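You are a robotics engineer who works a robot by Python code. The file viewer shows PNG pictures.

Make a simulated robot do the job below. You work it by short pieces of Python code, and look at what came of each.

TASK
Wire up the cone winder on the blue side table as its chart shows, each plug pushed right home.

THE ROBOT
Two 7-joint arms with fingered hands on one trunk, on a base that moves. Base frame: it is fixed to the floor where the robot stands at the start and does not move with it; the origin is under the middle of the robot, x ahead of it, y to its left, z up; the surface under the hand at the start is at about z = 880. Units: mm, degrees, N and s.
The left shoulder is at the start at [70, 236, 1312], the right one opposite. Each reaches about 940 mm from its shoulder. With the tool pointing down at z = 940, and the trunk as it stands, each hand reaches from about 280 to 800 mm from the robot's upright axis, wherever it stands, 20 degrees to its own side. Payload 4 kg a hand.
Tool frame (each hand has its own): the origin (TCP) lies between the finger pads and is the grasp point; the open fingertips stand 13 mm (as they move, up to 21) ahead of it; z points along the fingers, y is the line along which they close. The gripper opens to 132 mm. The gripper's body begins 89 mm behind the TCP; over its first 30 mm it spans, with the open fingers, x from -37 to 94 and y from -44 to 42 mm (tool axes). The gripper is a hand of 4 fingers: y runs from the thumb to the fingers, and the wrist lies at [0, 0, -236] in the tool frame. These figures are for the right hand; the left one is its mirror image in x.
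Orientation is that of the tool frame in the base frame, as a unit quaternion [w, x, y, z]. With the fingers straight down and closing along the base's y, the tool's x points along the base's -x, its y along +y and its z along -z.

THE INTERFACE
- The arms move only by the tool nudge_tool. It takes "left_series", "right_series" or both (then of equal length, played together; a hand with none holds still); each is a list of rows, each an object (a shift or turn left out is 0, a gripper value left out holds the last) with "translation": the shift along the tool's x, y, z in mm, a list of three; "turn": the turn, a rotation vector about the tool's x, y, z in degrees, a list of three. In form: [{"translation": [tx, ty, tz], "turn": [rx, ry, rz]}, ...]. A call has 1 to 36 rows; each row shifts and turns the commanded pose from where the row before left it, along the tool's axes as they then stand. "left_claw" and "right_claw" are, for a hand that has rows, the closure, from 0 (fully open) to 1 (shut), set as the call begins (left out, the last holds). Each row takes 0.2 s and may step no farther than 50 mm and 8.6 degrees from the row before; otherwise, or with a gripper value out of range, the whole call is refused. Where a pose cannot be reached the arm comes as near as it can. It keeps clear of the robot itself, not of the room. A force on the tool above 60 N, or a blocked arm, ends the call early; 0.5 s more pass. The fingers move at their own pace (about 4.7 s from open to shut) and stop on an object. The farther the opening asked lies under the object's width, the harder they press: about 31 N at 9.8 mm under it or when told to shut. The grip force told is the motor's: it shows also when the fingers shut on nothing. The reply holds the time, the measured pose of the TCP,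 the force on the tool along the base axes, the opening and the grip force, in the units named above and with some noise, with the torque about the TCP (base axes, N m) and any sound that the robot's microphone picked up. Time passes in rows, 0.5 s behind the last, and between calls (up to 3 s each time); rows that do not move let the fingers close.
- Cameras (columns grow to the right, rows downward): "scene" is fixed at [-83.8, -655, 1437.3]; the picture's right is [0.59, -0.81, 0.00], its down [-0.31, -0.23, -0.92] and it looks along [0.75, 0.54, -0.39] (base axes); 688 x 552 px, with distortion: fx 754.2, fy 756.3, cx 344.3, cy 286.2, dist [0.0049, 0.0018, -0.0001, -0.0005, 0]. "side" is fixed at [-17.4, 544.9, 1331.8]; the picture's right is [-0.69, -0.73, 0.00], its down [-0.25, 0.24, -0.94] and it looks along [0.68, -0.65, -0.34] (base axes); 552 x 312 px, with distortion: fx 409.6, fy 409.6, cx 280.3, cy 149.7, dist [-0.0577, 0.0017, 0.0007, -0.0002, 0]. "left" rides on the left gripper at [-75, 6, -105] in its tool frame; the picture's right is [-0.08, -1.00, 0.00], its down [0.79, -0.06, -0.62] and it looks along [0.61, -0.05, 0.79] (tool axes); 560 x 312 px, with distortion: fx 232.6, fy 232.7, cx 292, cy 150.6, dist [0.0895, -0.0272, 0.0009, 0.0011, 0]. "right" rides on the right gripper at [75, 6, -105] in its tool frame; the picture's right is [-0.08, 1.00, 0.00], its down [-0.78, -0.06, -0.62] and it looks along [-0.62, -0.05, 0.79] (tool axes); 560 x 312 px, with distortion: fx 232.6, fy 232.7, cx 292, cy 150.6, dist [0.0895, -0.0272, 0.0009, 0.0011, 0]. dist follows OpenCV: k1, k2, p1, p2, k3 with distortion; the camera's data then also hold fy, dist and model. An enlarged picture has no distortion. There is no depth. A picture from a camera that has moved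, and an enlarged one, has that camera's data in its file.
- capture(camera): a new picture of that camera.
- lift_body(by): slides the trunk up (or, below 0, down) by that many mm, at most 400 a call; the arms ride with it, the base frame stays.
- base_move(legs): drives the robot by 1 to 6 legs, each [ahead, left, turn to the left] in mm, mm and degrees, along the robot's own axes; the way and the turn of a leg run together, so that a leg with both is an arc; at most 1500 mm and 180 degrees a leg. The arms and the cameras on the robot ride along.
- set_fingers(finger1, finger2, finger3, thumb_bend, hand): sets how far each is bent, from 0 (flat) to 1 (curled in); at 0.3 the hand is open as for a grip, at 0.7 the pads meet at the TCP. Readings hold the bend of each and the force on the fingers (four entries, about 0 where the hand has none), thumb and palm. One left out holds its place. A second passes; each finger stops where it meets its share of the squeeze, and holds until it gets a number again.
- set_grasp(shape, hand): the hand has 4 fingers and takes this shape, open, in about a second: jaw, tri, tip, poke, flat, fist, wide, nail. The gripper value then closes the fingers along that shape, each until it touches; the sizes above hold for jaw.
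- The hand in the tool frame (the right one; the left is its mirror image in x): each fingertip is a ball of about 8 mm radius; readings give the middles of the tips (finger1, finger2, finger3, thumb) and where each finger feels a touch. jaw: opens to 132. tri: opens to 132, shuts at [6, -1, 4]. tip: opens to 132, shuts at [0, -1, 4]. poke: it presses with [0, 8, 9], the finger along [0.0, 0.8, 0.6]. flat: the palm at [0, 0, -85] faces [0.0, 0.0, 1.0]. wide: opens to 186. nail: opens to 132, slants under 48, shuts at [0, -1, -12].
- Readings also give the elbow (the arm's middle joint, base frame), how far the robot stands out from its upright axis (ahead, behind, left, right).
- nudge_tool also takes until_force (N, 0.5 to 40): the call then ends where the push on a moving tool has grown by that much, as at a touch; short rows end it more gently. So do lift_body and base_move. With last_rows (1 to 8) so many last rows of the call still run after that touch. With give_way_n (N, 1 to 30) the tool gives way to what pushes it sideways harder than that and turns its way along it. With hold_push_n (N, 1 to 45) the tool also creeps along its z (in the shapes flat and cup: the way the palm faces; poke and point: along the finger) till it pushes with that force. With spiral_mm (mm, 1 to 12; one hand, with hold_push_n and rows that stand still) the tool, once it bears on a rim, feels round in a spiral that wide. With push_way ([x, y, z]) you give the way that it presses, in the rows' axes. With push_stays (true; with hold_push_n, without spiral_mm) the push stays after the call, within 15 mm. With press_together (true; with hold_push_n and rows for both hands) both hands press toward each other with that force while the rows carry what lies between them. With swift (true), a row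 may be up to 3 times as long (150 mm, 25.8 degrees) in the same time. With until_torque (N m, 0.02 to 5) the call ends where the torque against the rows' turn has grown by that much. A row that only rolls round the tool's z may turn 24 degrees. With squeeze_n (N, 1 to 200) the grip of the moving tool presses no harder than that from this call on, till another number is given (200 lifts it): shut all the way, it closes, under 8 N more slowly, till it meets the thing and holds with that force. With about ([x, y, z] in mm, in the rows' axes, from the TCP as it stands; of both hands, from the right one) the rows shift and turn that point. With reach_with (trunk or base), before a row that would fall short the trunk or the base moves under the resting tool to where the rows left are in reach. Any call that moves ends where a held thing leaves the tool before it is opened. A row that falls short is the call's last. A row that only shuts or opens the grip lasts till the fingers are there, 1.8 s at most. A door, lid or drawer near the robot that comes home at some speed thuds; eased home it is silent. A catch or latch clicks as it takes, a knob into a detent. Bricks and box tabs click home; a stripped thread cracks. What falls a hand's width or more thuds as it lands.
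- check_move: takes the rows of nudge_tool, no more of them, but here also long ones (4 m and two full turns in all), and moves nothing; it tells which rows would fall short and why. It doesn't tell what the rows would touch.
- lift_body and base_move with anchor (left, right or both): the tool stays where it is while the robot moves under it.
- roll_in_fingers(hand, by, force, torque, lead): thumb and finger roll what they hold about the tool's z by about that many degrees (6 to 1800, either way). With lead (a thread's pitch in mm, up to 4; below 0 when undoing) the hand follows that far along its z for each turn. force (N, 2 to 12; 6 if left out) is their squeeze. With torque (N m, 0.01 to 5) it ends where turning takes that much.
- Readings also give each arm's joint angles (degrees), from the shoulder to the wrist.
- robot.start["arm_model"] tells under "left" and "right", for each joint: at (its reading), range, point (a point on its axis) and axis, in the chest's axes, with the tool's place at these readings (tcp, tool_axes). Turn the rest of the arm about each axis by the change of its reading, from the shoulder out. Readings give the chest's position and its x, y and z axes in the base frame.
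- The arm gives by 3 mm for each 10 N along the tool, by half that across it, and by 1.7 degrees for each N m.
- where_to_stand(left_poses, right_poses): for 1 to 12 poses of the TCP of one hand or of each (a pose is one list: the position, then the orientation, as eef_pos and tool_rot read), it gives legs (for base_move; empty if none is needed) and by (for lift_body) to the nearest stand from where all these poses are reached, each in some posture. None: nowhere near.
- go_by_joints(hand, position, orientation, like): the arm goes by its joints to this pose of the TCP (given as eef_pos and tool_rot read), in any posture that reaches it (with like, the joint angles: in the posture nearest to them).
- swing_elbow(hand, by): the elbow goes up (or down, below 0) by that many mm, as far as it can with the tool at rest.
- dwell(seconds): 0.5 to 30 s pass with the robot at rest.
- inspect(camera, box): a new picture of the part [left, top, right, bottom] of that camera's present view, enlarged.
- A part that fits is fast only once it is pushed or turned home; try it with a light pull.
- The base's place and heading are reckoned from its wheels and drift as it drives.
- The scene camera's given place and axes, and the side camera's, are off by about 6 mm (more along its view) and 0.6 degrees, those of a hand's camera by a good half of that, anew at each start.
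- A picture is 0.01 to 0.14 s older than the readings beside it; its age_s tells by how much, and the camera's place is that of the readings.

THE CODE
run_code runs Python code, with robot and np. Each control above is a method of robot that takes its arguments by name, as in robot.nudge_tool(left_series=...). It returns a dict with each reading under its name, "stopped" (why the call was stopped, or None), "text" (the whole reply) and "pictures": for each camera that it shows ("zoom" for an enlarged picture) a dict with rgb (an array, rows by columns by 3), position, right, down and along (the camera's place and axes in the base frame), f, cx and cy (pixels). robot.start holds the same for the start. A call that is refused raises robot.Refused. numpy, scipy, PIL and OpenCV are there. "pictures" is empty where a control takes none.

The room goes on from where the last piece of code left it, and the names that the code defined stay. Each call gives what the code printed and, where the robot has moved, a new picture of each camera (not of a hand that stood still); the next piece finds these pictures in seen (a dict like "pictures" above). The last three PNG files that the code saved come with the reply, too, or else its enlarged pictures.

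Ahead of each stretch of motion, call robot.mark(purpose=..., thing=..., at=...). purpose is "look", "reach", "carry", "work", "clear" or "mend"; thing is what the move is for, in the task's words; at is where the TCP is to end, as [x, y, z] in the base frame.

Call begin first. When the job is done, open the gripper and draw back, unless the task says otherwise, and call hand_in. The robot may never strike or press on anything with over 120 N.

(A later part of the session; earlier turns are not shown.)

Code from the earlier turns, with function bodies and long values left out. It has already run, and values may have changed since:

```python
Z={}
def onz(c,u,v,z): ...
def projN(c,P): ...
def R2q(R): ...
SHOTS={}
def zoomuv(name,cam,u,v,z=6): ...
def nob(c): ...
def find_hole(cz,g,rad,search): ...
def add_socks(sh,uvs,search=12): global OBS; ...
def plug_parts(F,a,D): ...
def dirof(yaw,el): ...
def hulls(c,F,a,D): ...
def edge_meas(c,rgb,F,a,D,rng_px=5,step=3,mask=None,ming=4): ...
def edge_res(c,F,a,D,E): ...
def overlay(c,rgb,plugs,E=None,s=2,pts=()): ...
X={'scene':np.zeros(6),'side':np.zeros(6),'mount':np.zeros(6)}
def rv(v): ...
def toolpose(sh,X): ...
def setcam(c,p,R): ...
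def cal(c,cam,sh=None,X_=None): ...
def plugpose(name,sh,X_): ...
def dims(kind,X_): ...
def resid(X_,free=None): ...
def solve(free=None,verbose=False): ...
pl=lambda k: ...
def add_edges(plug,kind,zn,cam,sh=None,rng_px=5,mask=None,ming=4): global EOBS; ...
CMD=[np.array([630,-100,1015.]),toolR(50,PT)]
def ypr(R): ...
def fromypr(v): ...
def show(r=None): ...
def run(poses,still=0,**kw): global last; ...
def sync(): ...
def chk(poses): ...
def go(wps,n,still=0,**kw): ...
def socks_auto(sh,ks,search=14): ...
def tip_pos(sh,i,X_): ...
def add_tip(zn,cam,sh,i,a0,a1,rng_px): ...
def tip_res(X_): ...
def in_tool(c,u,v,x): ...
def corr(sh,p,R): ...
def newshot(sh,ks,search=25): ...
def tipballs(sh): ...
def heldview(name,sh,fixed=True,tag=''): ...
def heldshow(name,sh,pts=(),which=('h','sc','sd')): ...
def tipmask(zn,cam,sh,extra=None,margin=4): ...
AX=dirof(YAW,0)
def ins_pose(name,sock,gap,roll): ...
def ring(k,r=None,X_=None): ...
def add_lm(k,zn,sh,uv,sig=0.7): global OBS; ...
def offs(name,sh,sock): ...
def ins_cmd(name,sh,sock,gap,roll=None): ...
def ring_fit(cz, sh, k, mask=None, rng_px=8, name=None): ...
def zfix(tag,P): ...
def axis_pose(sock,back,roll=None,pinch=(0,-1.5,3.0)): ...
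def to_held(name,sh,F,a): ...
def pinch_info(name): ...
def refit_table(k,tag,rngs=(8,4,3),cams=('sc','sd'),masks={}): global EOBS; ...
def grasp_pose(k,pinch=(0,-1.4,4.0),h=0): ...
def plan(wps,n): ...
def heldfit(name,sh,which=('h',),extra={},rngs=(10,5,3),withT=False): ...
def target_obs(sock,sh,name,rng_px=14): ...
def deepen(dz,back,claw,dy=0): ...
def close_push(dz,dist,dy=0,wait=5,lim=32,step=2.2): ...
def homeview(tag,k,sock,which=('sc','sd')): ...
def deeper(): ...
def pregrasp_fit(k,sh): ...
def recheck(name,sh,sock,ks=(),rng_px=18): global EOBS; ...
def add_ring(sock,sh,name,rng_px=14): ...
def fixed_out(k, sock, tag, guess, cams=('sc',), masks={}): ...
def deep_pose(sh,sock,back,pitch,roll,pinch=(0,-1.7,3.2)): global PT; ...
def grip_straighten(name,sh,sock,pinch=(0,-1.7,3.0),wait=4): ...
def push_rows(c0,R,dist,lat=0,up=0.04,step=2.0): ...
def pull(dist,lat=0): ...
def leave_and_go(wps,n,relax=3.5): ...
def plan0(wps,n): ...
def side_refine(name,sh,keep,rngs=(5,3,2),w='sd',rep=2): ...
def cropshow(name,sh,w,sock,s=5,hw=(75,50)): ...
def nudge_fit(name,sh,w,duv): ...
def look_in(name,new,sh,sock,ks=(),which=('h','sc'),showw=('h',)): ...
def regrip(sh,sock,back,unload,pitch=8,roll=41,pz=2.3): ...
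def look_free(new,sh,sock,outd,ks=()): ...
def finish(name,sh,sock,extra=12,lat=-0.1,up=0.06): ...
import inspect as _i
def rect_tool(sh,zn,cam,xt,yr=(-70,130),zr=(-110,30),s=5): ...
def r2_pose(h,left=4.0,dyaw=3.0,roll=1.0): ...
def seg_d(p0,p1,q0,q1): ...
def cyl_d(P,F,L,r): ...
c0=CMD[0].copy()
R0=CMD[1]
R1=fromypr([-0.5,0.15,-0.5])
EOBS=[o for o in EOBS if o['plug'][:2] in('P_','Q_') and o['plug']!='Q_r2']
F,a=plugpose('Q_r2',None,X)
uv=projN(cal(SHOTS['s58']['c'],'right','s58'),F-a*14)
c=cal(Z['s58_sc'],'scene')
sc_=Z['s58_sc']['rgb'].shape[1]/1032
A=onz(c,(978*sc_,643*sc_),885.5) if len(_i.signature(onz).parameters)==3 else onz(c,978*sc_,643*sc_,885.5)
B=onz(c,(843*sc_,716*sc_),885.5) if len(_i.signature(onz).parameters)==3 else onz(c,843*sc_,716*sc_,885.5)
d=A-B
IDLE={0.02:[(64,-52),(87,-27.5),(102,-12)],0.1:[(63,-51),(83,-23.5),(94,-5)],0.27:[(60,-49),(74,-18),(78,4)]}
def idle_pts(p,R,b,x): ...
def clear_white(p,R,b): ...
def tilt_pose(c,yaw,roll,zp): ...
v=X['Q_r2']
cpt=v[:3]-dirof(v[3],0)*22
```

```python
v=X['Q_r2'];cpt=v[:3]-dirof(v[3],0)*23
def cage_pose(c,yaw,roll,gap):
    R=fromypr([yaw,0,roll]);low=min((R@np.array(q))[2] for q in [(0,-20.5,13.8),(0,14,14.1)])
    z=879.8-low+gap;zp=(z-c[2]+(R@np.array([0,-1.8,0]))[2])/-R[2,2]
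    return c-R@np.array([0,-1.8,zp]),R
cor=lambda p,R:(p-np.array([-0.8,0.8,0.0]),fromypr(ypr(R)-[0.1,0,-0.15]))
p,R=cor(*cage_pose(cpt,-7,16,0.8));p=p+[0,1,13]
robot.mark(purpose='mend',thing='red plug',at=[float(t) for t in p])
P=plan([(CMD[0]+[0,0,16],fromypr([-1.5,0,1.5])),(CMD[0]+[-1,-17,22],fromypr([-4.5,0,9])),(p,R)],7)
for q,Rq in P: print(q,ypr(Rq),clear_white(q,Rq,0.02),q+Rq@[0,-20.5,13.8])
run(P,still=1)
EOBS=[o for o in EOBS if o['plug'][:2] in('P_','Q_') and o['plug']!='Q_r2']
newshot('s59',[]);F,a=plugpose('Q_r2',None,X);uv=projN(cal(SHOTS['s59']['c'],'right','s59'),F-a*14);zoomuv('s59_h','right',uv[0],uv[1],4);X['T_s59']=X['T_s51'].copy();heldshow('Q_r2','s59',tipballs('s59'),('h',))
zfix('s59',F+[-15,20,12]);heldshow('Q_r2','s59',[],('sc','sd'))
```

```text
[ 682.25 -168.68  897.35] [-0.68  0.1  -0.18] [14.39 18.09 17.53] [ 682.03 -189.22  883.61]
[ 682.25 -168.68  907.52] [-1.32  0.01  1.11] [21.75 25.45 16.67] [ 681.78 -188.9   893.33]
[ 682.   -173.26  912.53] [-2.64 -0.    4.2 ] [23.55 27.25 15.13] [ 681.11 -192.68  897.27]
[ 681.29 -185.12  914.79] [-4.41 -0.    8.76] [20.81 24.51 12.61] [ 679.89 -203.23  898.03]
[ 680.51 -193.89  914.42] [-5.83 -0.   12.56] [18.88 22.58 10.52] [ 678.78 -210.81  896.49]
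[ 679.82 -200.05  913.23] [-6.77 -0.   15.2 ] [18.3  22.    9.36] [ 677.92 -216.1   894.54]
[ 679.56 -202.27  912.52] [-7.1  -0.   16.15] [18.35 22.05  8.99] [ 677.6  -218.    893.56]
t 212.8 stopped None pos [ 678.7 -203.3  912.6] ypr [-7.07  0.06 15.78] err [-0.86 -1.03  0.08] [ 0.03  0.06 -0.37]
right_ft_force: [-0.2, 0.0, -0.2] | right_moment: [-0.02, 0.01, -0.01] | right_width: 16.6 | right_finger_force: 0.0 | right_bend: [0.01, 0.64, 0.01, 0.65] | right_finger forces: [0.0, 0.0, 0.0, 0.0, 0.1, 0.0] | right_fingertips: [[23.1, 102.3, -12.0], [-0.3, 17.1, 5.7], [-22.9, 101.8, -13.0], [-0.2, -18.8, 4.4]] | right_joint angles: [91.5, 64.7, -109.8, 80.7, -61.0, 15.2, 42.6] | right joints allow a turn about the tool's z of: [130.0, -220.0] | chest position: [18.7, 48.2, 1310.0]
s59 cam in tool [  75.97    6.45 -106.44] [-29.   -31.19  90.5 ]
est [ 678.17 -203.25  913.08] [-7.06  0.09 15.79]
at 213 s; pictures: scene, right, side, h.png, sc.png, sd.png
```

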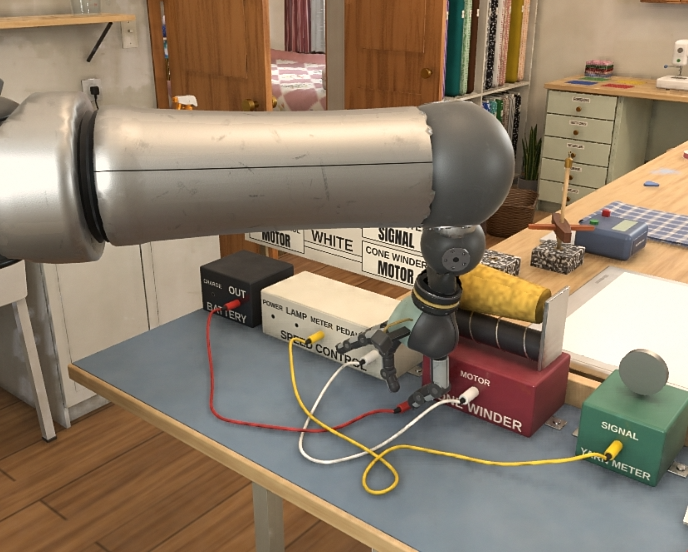

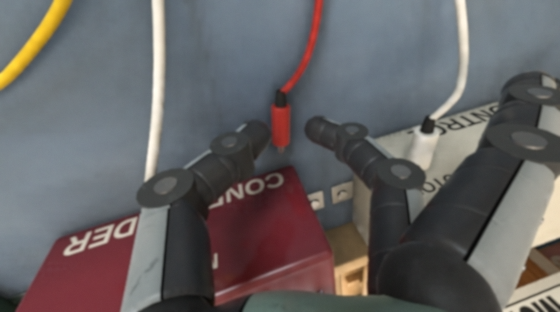

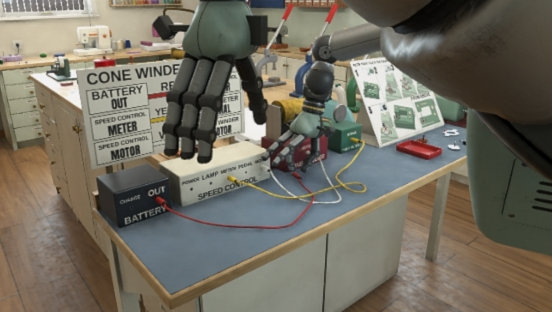

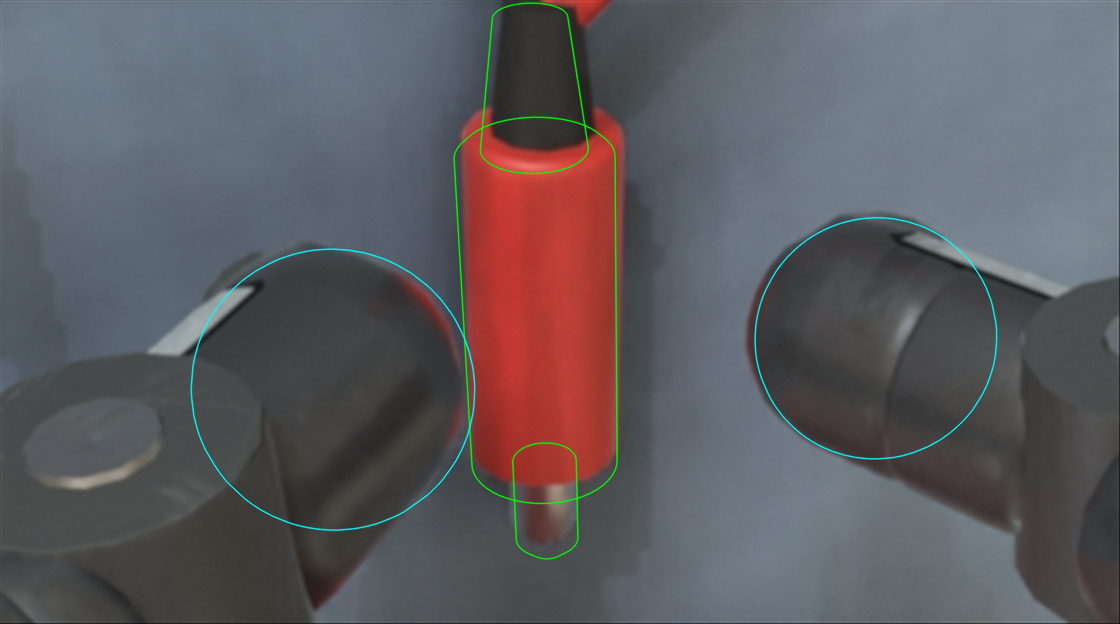

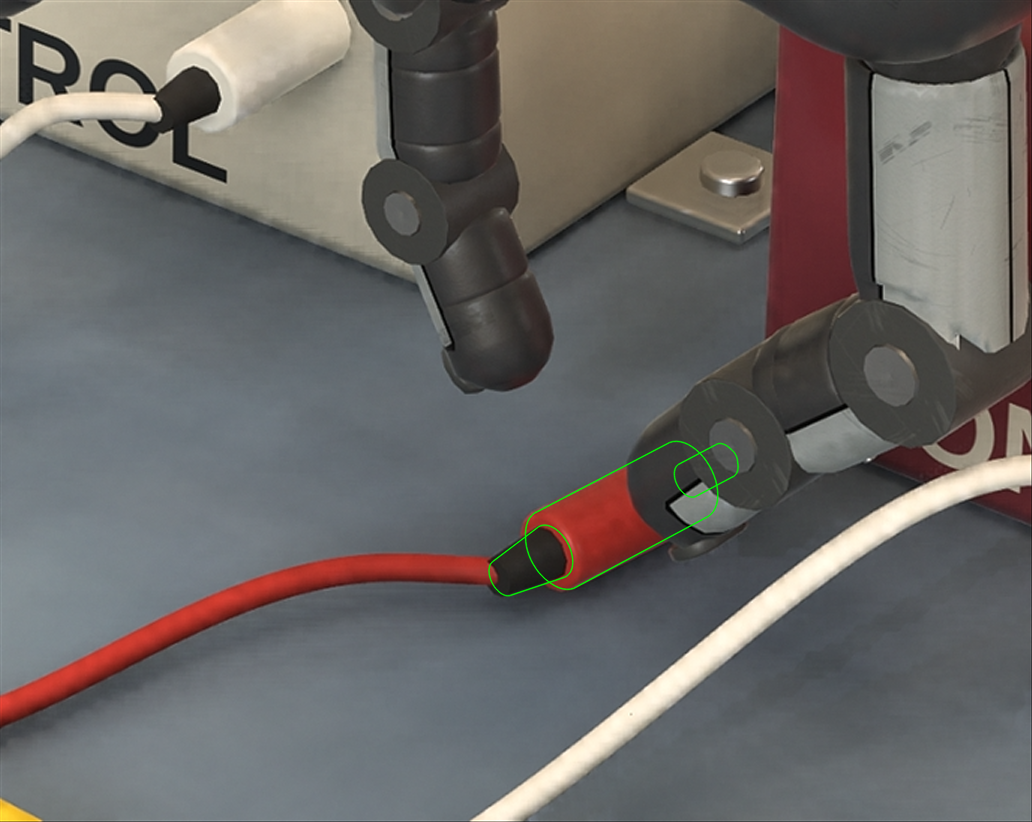

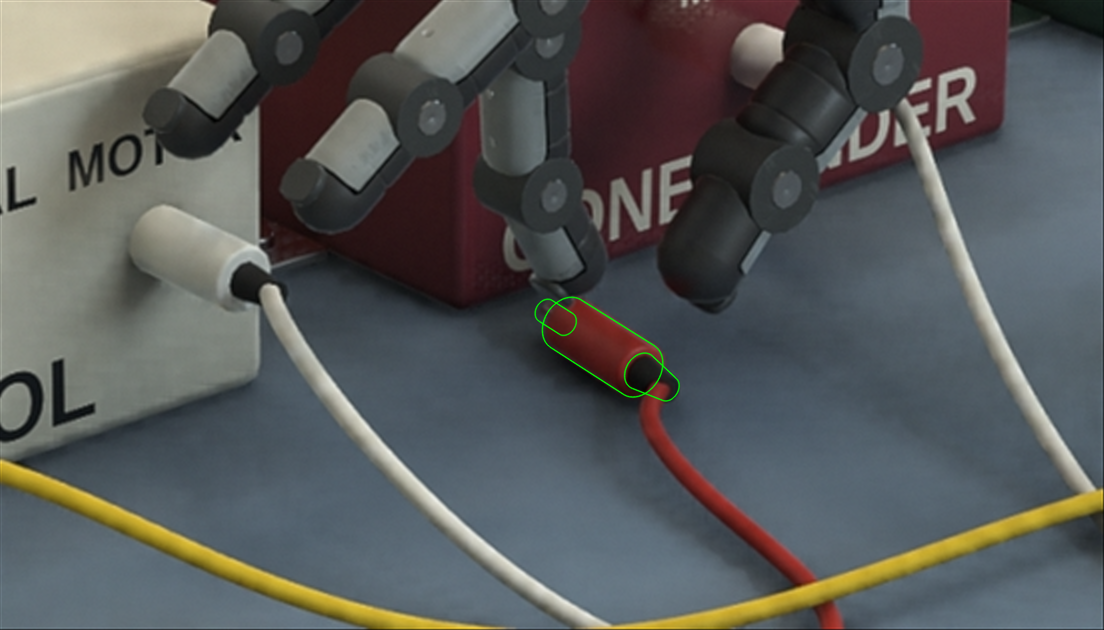

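```python
X['Q_r2']=np.array([701.3,-205.2,885.5,-13.0,0.3]);v=X['Q_r2'];cpt=v[:3]-dirof(v[3],0)*21
dl=np.array([0.13,1,0]);P=[]
p,R=cor(*cage_pose(cpt,-7,16,1.6));P+=[(CMD[0]+(p-CMD[0])*s,R) for s in (0.2,0.6,0.92)]
for s,ro in [(0.5,16),(2.5,15.5),(6,14),(10.5,12),(15.5,9),(20.5,6),(25,3),(28.5,1),(30.5,-0.3),(31,-0.5)]:
    P.append(cor(*cage_pose(cpt+dl*s,-7,ro,1.6)))
for q,Rq in P: print(q,ypr(Rq),clear_white(q+[-0.8,0.8,0],Rq,0.02),clear_white(q+[-0.8,0.8,-1.6],Rq,0.27))
run(P,still=1)
X['Q_r2']=np.array([707.5,-177,885.5,-13.0,0.3])
newshot('s60',[]);F,a=plugpose('Q_r2',None,X);uv=projN(cal(SHOTS['s60']['c'],'right','s60'),F-a*14);zoomuv('s60_h','right',uv[0],uv[1],4);X['T_s60']=X['T_s51'].copy();heldshow('Q_r2','s60',tipballs('s60'),('h',))
zfix('s60',F+[-15,25,18]);heldshow('Q_r2','s60',[],('sc','sd'))
```

```text
[ 679.92 -202.54  910.08] [-7.1  -0.   16.15] [16.08 19.78  9.46] [-2.51  1.19 10.65]
[ 680.63 -203.09  905.2 ] [-7.1  -0.   16.15] [11.24 14.94  8.72] [-3.86 -0.16  9.91]
[ 681.21 -203.53  901.29] [-7.1  -0.   16.15] [ 7.37 11.07  8.12] [-3.52  0.18  9.31]
[ 681.41 -203.13  900.32] [-7.1  -0.   16.15] [ 6.57 10.27  7.93] [-3.73 -0.03  9.12]
[ 681.69 -200.96  900.18] [-7.1  -0.   15.65] [ 6.64 10.34  7.76] [-5.72 -2.02  8.96]
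[ 682.21 -196.96  899.75] [-7.1  -0.   14.15] [ 6.68 10.38  7.42] [-8.5  -5.08  8.66]
[ 682.87 -191.83  899.16] [-7.1  -0.   12.15] [ 7.04 10.74  6.99] [-8.5  -8.5   8.28]
[ 683.63 -185.97  898.24] [-7.1  -0.    9.15] [ 7.2  10.9   6.48] [-8.5  -8.5   7.84]
[ 684.37 -180.21  897.27] [-7.1  -0.    6.15] [ 8.05 11.75  6.  ] [-8.14 -4.44  7.42]
[ 685.04 -175.05  896.25] [-7.1  -0.    3.15] [ 9.18 12.88  5.58] [-4.56 -0.86  7.05]
[ 685.54 -171.16  895.56] [-7.1  -0.    1.15] [10.58 14.28  5.27] [-1.48  2.22  6.79]
[ 685.83 -168.94  895.57] [-7.1  -0.   -0.15] [11.75 15.45  5.1 ] [0.56 4.26 6.64]
[ 685.9  -168.4   895.62] [-7.1  -0.   -0.35] [12.12 15.82  5.06] [1.09 4.79 6.6 ]
t 215.7 stopped None pos [ 686.2 -168.   897. ] ypr [-7.11  0.24 -0.21] err [0.3  0.4  1.38] [-0.01  0.24  0.14]
right_ft_force: [0.4, -0.2, 1.4] | right_moment: [-0.02, 0.04, 0.01] | right_width: 15.9 | right_finger_force: 0.0 | right_bend: [0.01, 0.64, 0.01, 0.65] | right_finger forces: [0.0, 0.0, 0.1, 0.0, 0.0, 0.0] | right_fingertips: [[23.1, 102.3, -12.0], [-0.3, 17.1, 5.7], [-22.9, 101.8, -13.0], [0.2, -18.5, 3.9]] | right_joint angles: [92.9, 50.1, -114.3, 77.0, -68.8, 6.3, 52.3] | right joints allow a turn about the tool's z of: [120.0, -230.0] | chest position: [18.5, 49.3, 1310.4]
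s60 cam in tool [  75.12    5.19 -105.84] [-28.93 -31.11  90.51]
est [ 685.92 -168.36  897.2 ] [-7.1   0.22 -0.2 ]
at 216 s; pictures: scene, right, side, h.png, sc.png, sd.png
```

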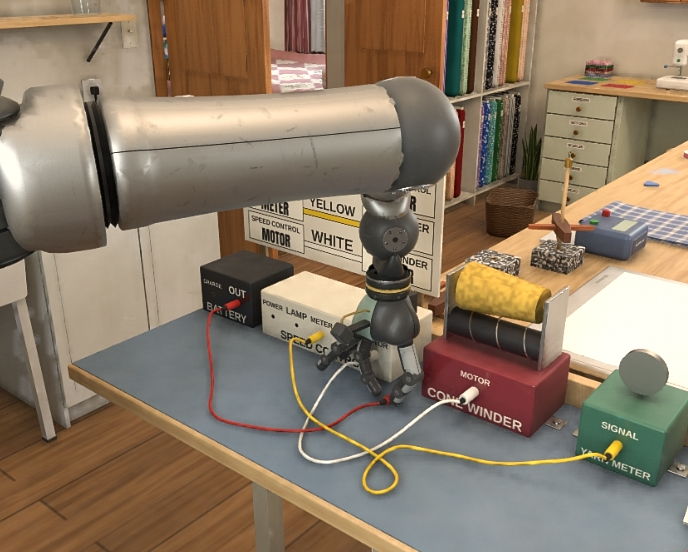

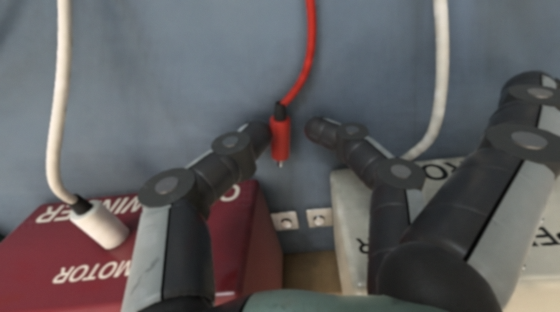

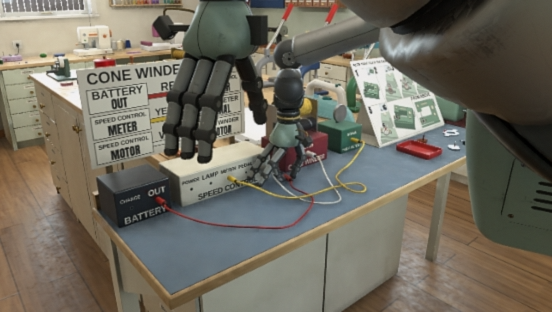

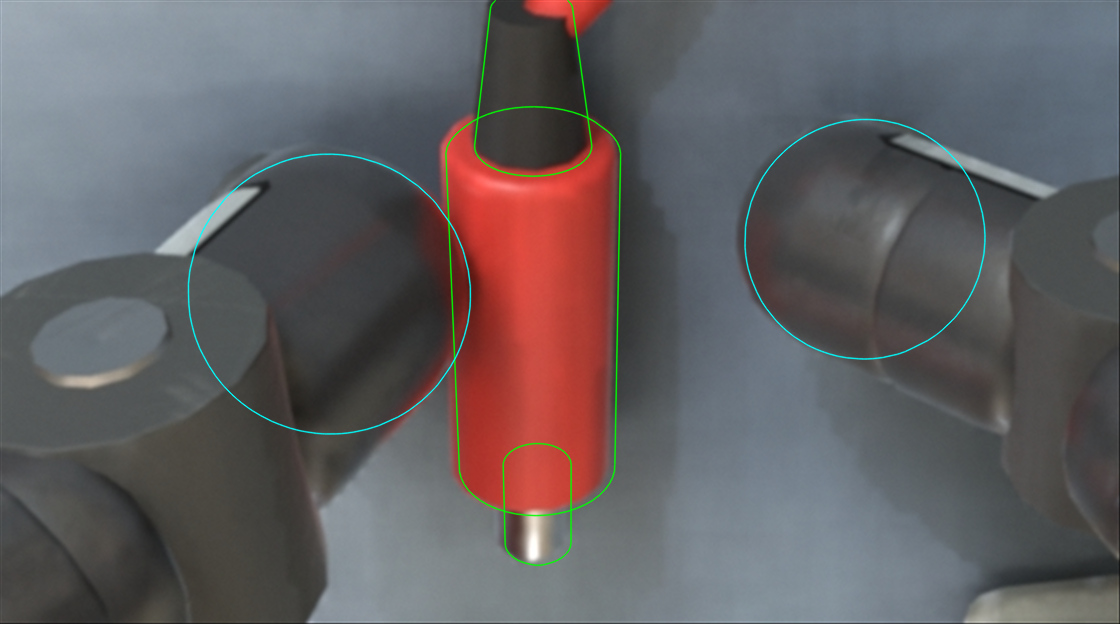

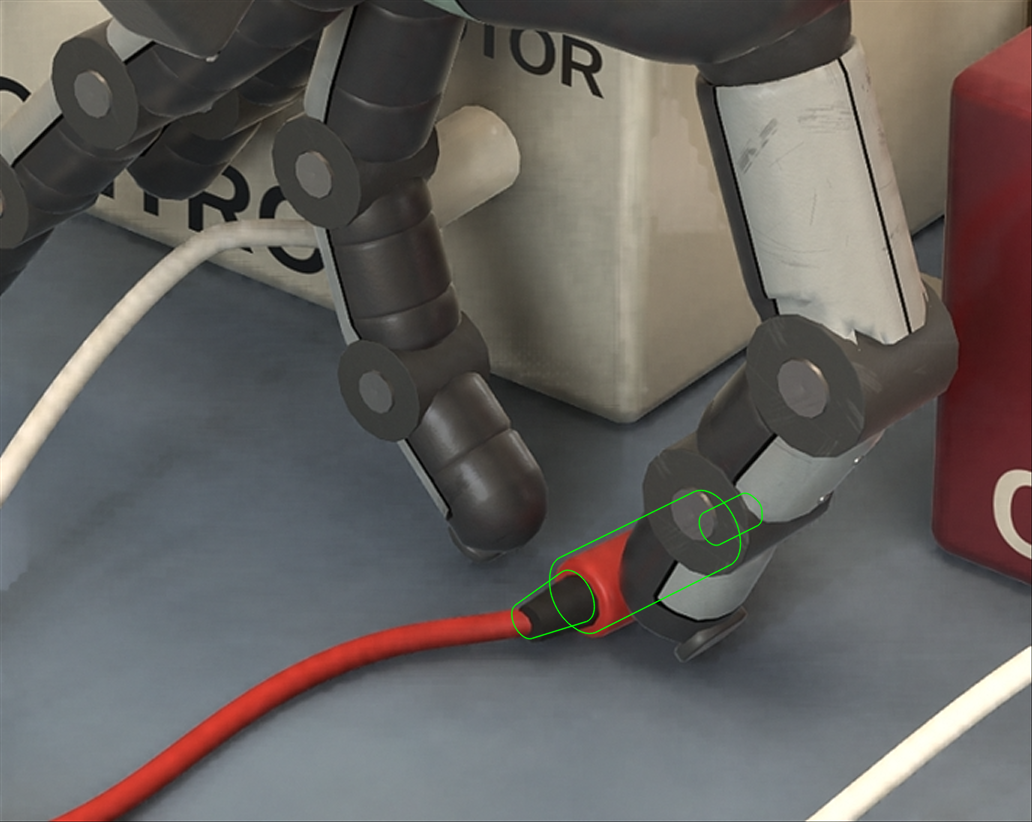

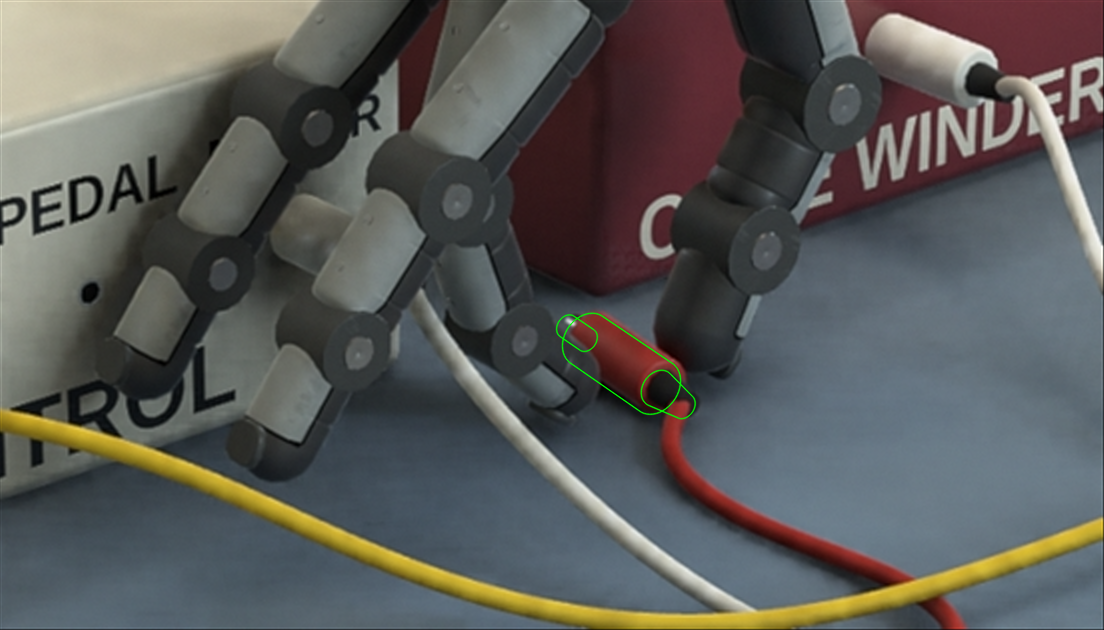

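```python
c0=CMD[0].copy();R1=fromypr([-9,0,-0.7])
run([(c0+[-0.1,0,-0.5],fromypr([-7.8,0,-0.5])),(c0+[-0.3,-0.2,-1.4],fromypr([-8.6,0,-0.6])),(c0+[-0.4,-0.6,-2.4],R1)],still=1,right_claw=0.895,squeeze_n=15)
newshot('s61',[]);F,a=plugpose('Q_r2',None,X);uv=projN(cal(SHOTS['s61']['c'],'right','s61'),F-a*14+[0,3,0]);zoomuv('s61_h','right',uv[0],uv[1],4);X['T_s61']=X['T_s51'].copy();heldshow('Q_r2','s61',tipballs('s61'),('h',))
```

```text
t 216.6 stopped None pos [ 685.9 -167.4  894.6] ypr [-8.72  0.16 -0.56] err [0.4  1.6  1.38] [0.28 0.16 0.14]
right_ft_force: [0.7, -0.1, 3.0] | right_moment: [-0.04, -0.02, 0.04] | right_width: 12.8 | right_finger_force: 0.1 | right_bend: [0.0, 0.66, 0.0, 0.66] | right_finger forces: [0.1, 0.3, 0.1, 0.1, 1.9, 0.1] | right_fingertips: [[22.8, 103.0, -13.2], [0.2, 13.7, 4.2], [-23.0, 103.0, -13.4], [0.1, -16.8, 3.6]] | right_touch: [-, [3.0, 12.9, 13.7], -, [1.8, -17.9, 13.5]] | right_joint angles: [92.5, 49.6, -114.0, 76.5, -69.0, 5.9, 54.1] | right joints allow a turn about the tool's z of: [120.0, -240.0] | chest position: [18.5, 49.2, 1310.5]
s61 cam in tool [  75.83    4.5  -104.76] [-28.87 -31.38  90.65]
est [ 685.32 -168.1   894.41] [-8.81  0.19 -0.63]
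at 217 s; pictures: scene, right, side, h.png
```

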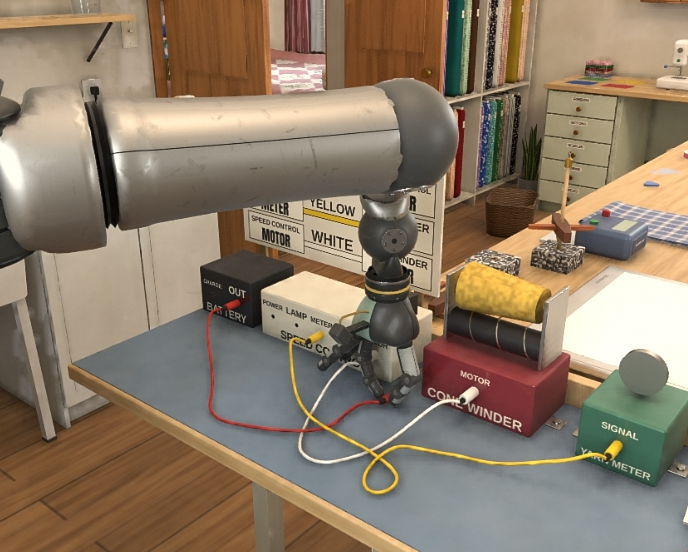

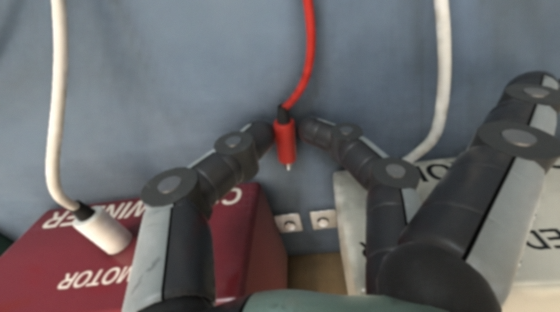

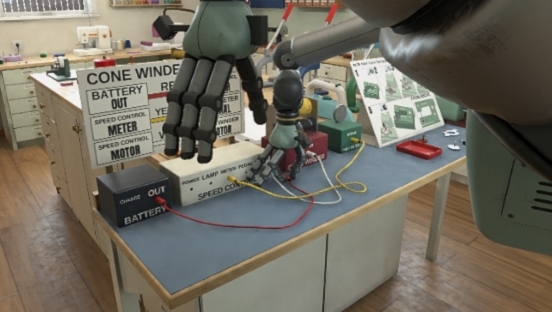

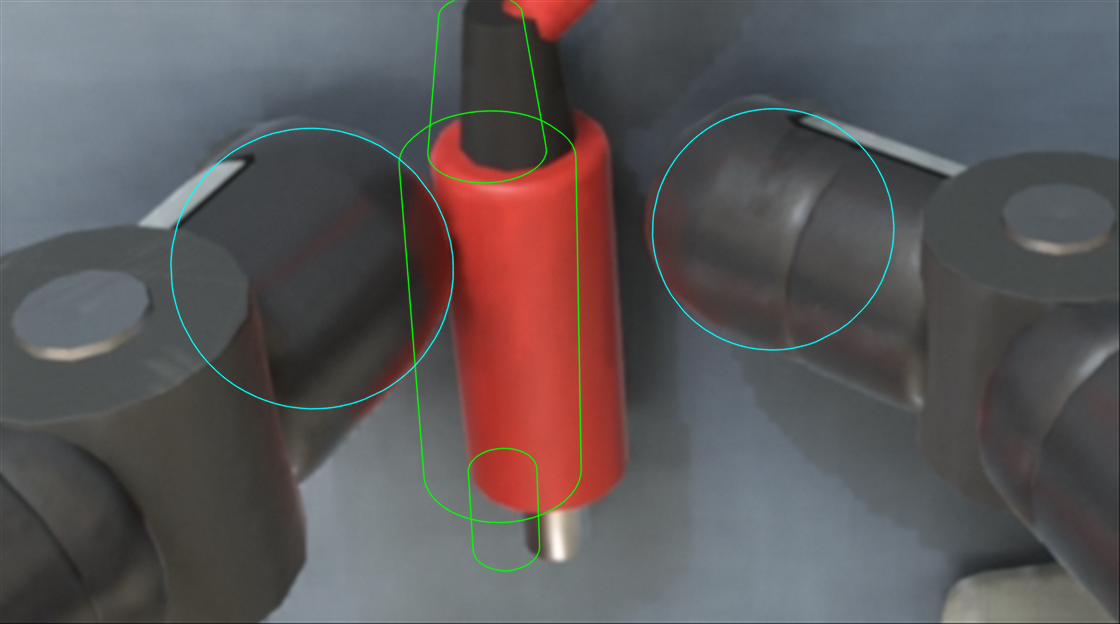

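```python
run([(CMD[0]+[0,-1.3,-1.4],CMD[1])],still=5,right_claw=1.0,squeeze_n=15)
homeview('hv_ws2','w2','smotor',which=('sc',))
```

```text
t 218.3 stopped None pos [ 684.8 -168.4  893.9] ypr [-9.06  0.28 -0.67] err [-0.7   1.9   2.08] [-0.06  0.28  0.03]
right_ft_force: [0.1, -0.3, 2.1] | right_mean force: [0.15, -0.32, 3.07] | right_moment: [-0.01, -0.02, 0.0] | right_width: 5.8 | right_finger_force: 15.5 | right_bend: [0.21, 0.69, 0.21, 0.68] | right_finger forces: [0.0, 13.9, 0.2, 0.0, 14.2, 0.0] | right_fingertips: [[23.6, 82.8, 0.6], [0.0, 10.1, 5.0], [-23.8, 83.1, 0.6], [-0.3, -12.3, 3.8]] | right_touch: [-, [0.0, 4.6, 7.0], -, [0.3, -5.7, 6.3]] | right_joint angles: [92.4, 49.7, -114.0, 76.5, -69.1, 5.9, 54.3] | right joints allow a turn about the tool's z of: [120.0, -240.0] | chest position: [18.3, 49.5, 1310.4]
at 218 s; pictures: scene, right, side, sc.png
```

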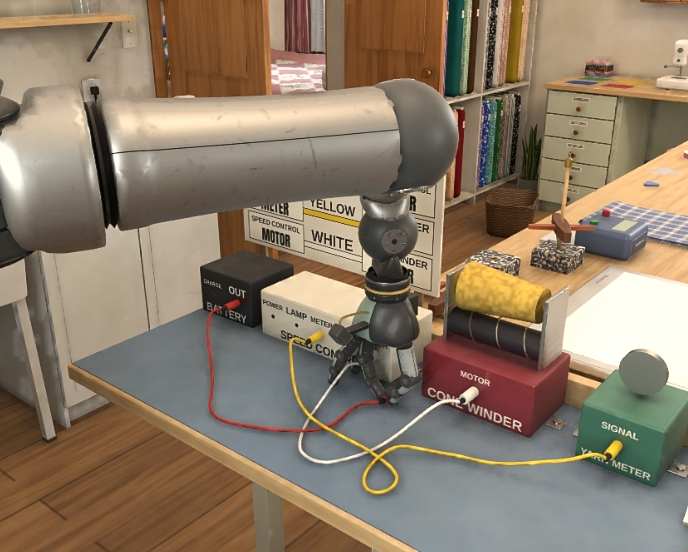

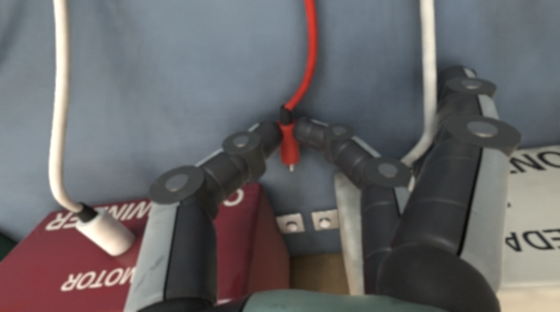

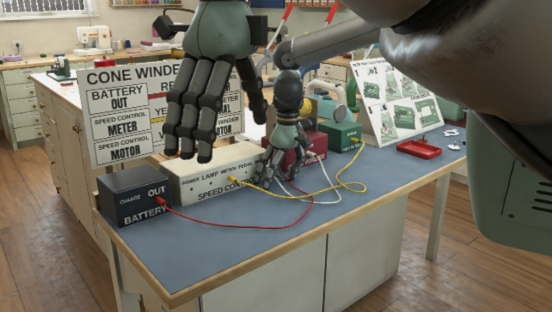

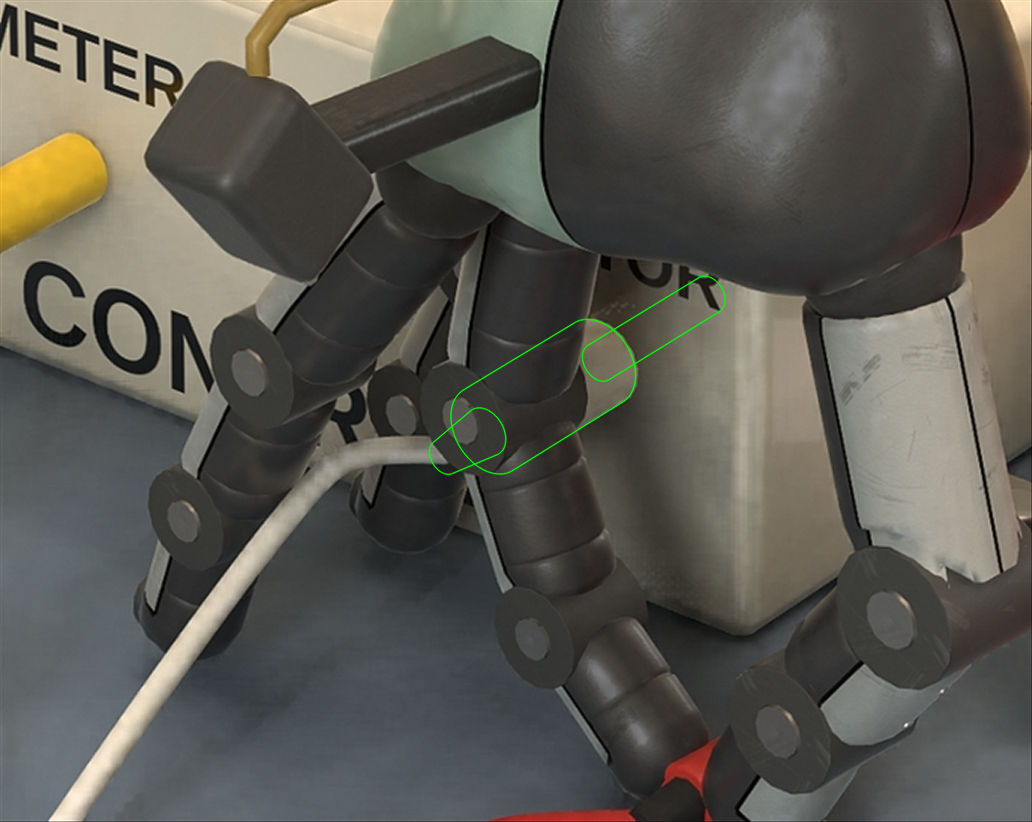

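```python
EOBS=[o for o in EOBS if o['plug'][:2] in('P_','Q_')]
X['G_r2']=np.array([22,-1.3,-8.9,-1.3,0.5]);RL=41
p,R=ins_pose('G_r2','power',7,RL);p=p+[0.3,-0.6,0];print(p,ypr(R))
robot.mark(purpose='carry',thing='red plug',at=[float(t) for t in p])
c0=CMD[0].copy()
P=plan([(c0+[0,1,25],fromypr([-8.5,0,-0.3])),(c0+[-2,4,56],fromypr([-7,0,2])),(np.array([682,-100,966.]),fromypr([-5,0,12])),(np.array([692,20,964.]),fromypr([-3.5,0,29])),(p+[-5,-8,22],fromypr(ypr(R)-[0,0,3])),(p,R)],19)
assert chk(P)
for q,Rq in P: print(q,ypr(Rq),'thumb knuckle',q+Rq@[0,-43,-42],'nail',q+Rq@[0,-15,13.5])
run(P,still=1)
newshot('s62',['power']);heldview('G_r2','s62');heldfit('G_r2','s62',('h',),rngs=(22,14,8,3));offs('G_r2','s62','power');heldshow('G_r2','s62',[ring('power')],('h',));cropshow('G_r2','s62','sc','power',s=3,hw=(125,80));cropshow('G_r2','s62','sd','power')
```

```text
[707.26  84.01 926.7 ] [-2.12  0.48 41.  ]
every row is in reach
[ 685.5  -170.25  894.29] [-8.98 -0.   -0.69] thumb knuckle [ 678.87 -212.22  936.81] nail [ 683.13 -185.23  880.97]
[ 685.5  -170.03  901.57] [-8.87 -0.   -0.63] thumb knuckle [ 678.94 -212.06  944.04] nail [ 683.16 -185.    888.24]
[ 685.5  -169.49  913.33] [-8.6  -0.   -0.39] thumb knuckle [ 679.11 -211.73  955.62] nail [ 683.24 -184.41  899.93]
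[ 684.92 -168.49  930.56] [-7.97 -0.    0.33] thumb knuckle [ 678.93 -211.31  972.32] nail [ 682.85 -183.27  916.98]
[ 683.49 -166.28  947.88] [-6.99 -0.    2.01] thumb knuckle [ 678.08 -210.4   988.35] nail [ 681.73 -180.69  933.87]
[ 682.8  -154.04  956.6 ] [-6.24 -0.    4.61] thumb knuckle [ 677.77 -200.    995.01] nail [ 681.29 -167.83  941.94]
[ 682.23 -127.83  963.38] [-5.54 -0.    8.25] thumb knuckle [ 677.54 -176.18  998.78] nail [ 680.98 -140.68  947.87]
[682.   -98.93 966.  ] [-4.98 -0.   12.16] thumb knuckle [ 677.58 -149.62  998.  ] nail [ 680.98 -110.7   949.64]
[682.77 -72.67 965.9 ] [-4.59 -0.   15.9 ] thumb knuckle [ 678.54 -125.37  994.51] nail [681.91 -83.37 948.81]
[684.72 -45.58 965.61] [-4.29 -0.   19.65] thumb knuckle [ 680.64 -100.05  990.7 ] nail [684.   -55.14 947.85]
[687.41 -18.84 965.12] [-4.02 -0.   23.36] thumb knuckle [683.48 -74.83 986.62] nail [686.82 -27.23 946.78]
[690.36   6.41 964.45] [-3.71 -0.   26.97] thumb knuckle [686.64 -50.84 982.38] nail [689.89  -0.82 945.62]
[693.25  29.81 963.27] [-3.29  0.03 30.44] thumb knuckle [689.89 -28.44 977.7 ] nail [692.91  23.73 944.03]
[696.72  52.65 959.13] [-2.66  0.25 33.71] thumb knuckle [693.93  -6.36 970.2 ] nail [696.57  47.67 939.57]
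[700.16  69.32 953.15] [-2.21  0.43 36.47] thumb knuckle [697.8    9.82 961.37] nail [700.15  65.28 933.38]
[703.02  77.76 946.53] [-2.12  0.48 38.52] thumb knuckle [700.76  18.   952.61] nail [703.06  74.43 926.62]
[705.3   81.84 936.66] [-2.12  0.48 39.91] thumb knuckle [703.04  21.95 941.28] nail [705.36  78.99 916.68]
[706.76  83.58 929.23] [-2.12  0.48 40.73] thumb knuckle [704.51  23.63 933.  ] nail [706.83  81.02 909.21]
[707.26  84.01 926.7 ] [-2.12  0.48 41.  ] thumb knuckle [705.01  24.04 930.19] nail [707.33  81.54 906.67]
t 223.3 stopped None pos [707.2  85.2 926.3] ypr [-2.05  0.58 40.76] err [-0.06  1.19 -0.4 ] [ 0.07  0.11 -0.24]
right_ft_force: [0.4, -0.2, -0.7] | right_moment: [0.0, 0.0, -0.01] | right_width: 5.3 | right_finger_force: 14.8 | right_bend: [0.25, 0.69, 0.25, 0.68] | right_finger forces: [0.0, 13.0, 0.0, 0.1, 13.0, 0.0] | right_fingertips: [[23.1, 78.6, 2.9], [0.0, 10.1, 5.0], [-22.7, 79.0, 4.0], [-0.3, -12.3, 3.8]] | right_touch: [-, [0.2, 4.5, 5.8], -, [0.1, -6.2, 5.8]] | right_joint angles: [79.8, 44.5, -98.2, 74.9, -40.1, 21.6, 55.4] | right joints allow a turn about the tool's z of: [140.0, -250.0] | chest position: [18.8, 49.3, 1307.5]
s62 cam in tool [  76.42    5.02 -104.17] [-29.04 -31.32  90.59]
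power [280.59 136.58] [4.56 6.46] [ 627.7   23.8 1007.7]
T_s62 [ 1.33 -0.96  0.98 -0.   -0.03 -0.03] +- [0.36 0.22 0.29 0.1  0.1  0.1 ]
cost 553.3 765
est [707.86  84.16 926.63] [-2.17  0.64 40.76]
cost 577.2 866
cost 575.1 882
cost 569.2 883
cost 560.9 884
G_r2 [ 23.85  -1.36 -10.43  -0.2    0.32] +- [0.49 0.08 0.55 0.16 0.83] tip [ 32.72  -1.4  -10.38]
tip (along,left,up) [-4.21  0.68 -1.09] shoulder [-13.09   0.54  -1.21] ang [0.9  0.75]
at 223 s; pictures: scene, right, side, h.png, sc_crop.png, sd_crop.png
```

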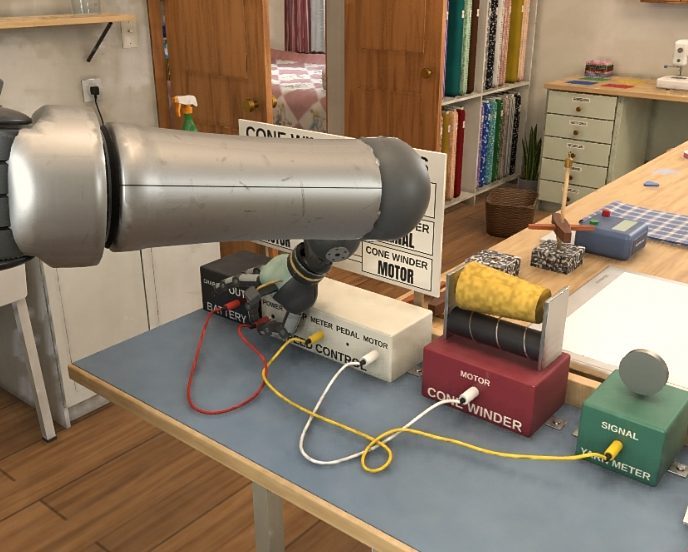

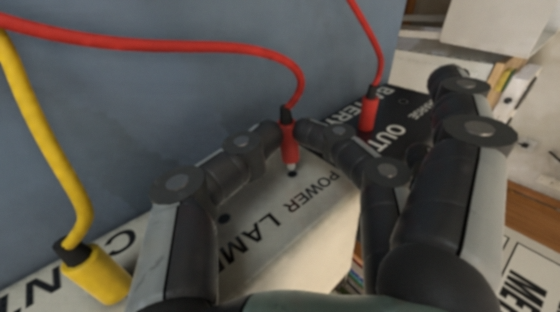

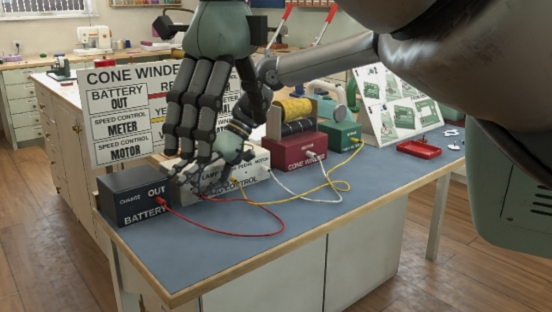

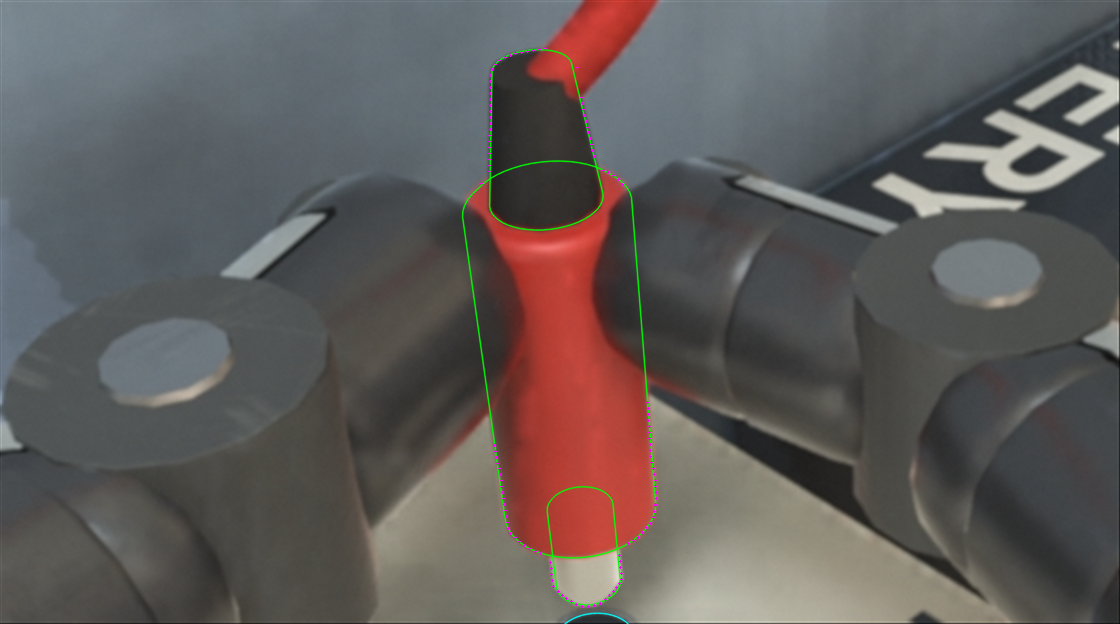

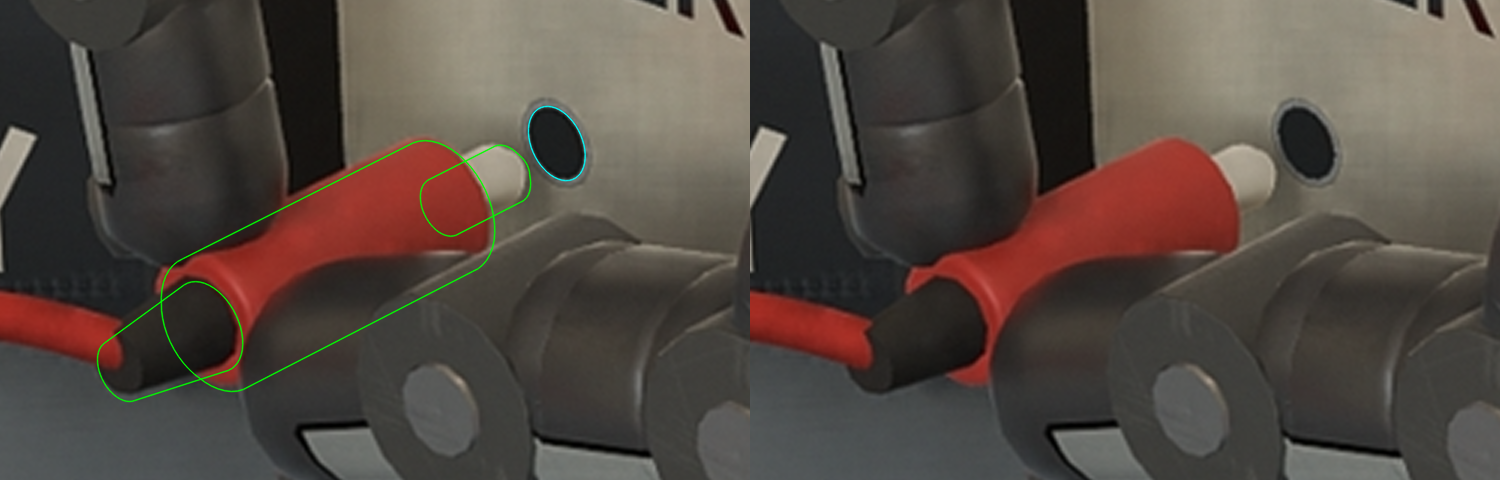

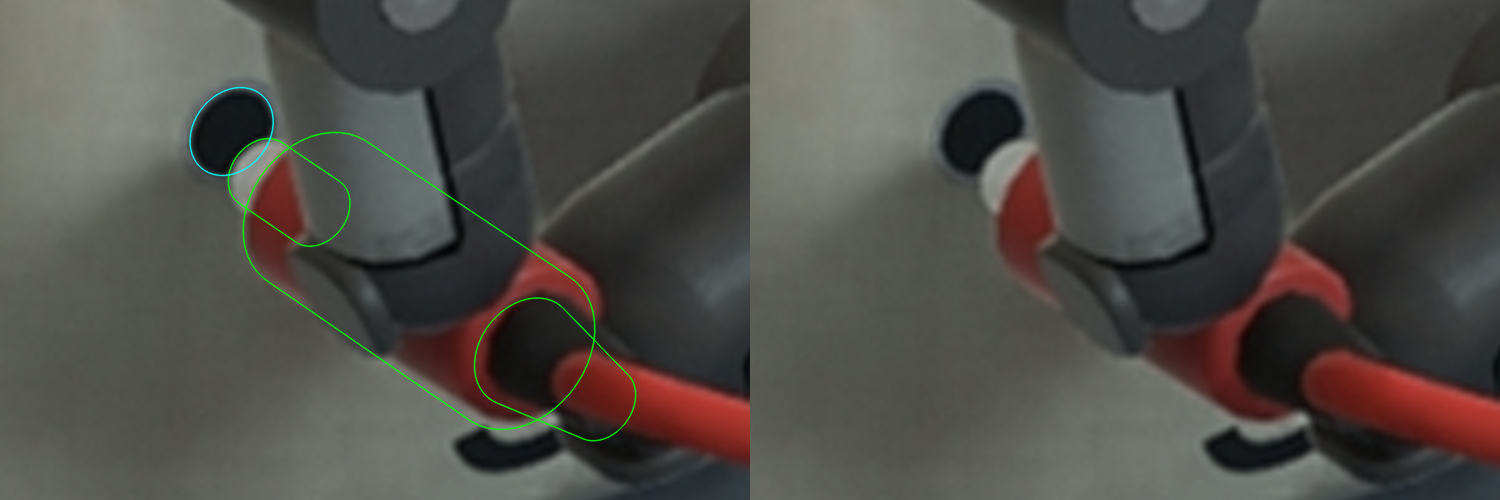

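```python
heldfit('G_r2','s62',('h','sc','sd'),rngs=(10,8,6,3),withT=True);offs('G_r2','s62','power');pinch_info('G_r2');cropshow('G_r2','s62','sc','power',s=3,hw=(125,80));cropshow('G_r2','s62','sd','power')
for g in (4,2.0,-7.2):
    p,R=ins_cmd('G_r2','s62','power',g);print(p-CMD[0],ypr(R))
p,R=toolpose('s62',X);print('idle tip',p+R@[-23,79,4])
```

```text
cost 577.3 958
cost 573.9 951
cost 568.6 950
cost 567.4 949
G_r2 [23.37 -1.29 -9.95 -0.19 -0.48] +- [0.21 0.05 0.26 0.12 0.35] tip [ 32.25  -1.32 -10.02]
tip (along,left,up) [-4.77  0.48 -0.7 ] shoulder [-13.64   0.26  -0.72] ang [1.39 0.13]
axis crosses the finger plane at tool [ 0.   -1.21  9.75] behind the shoulder by 23.4
[0.66 0.23 0.74] [-3.51  0.35 41.24]
[2.66 0.11 0.74] [-3.51  0.35 41.24]
[11.84 -0.44  0.74] [-3.51  0.35 41.24]
idle tip [732.64 145.7  975.52]
at 223 s; pictures: sc_crop.png, sd_crop.png
```

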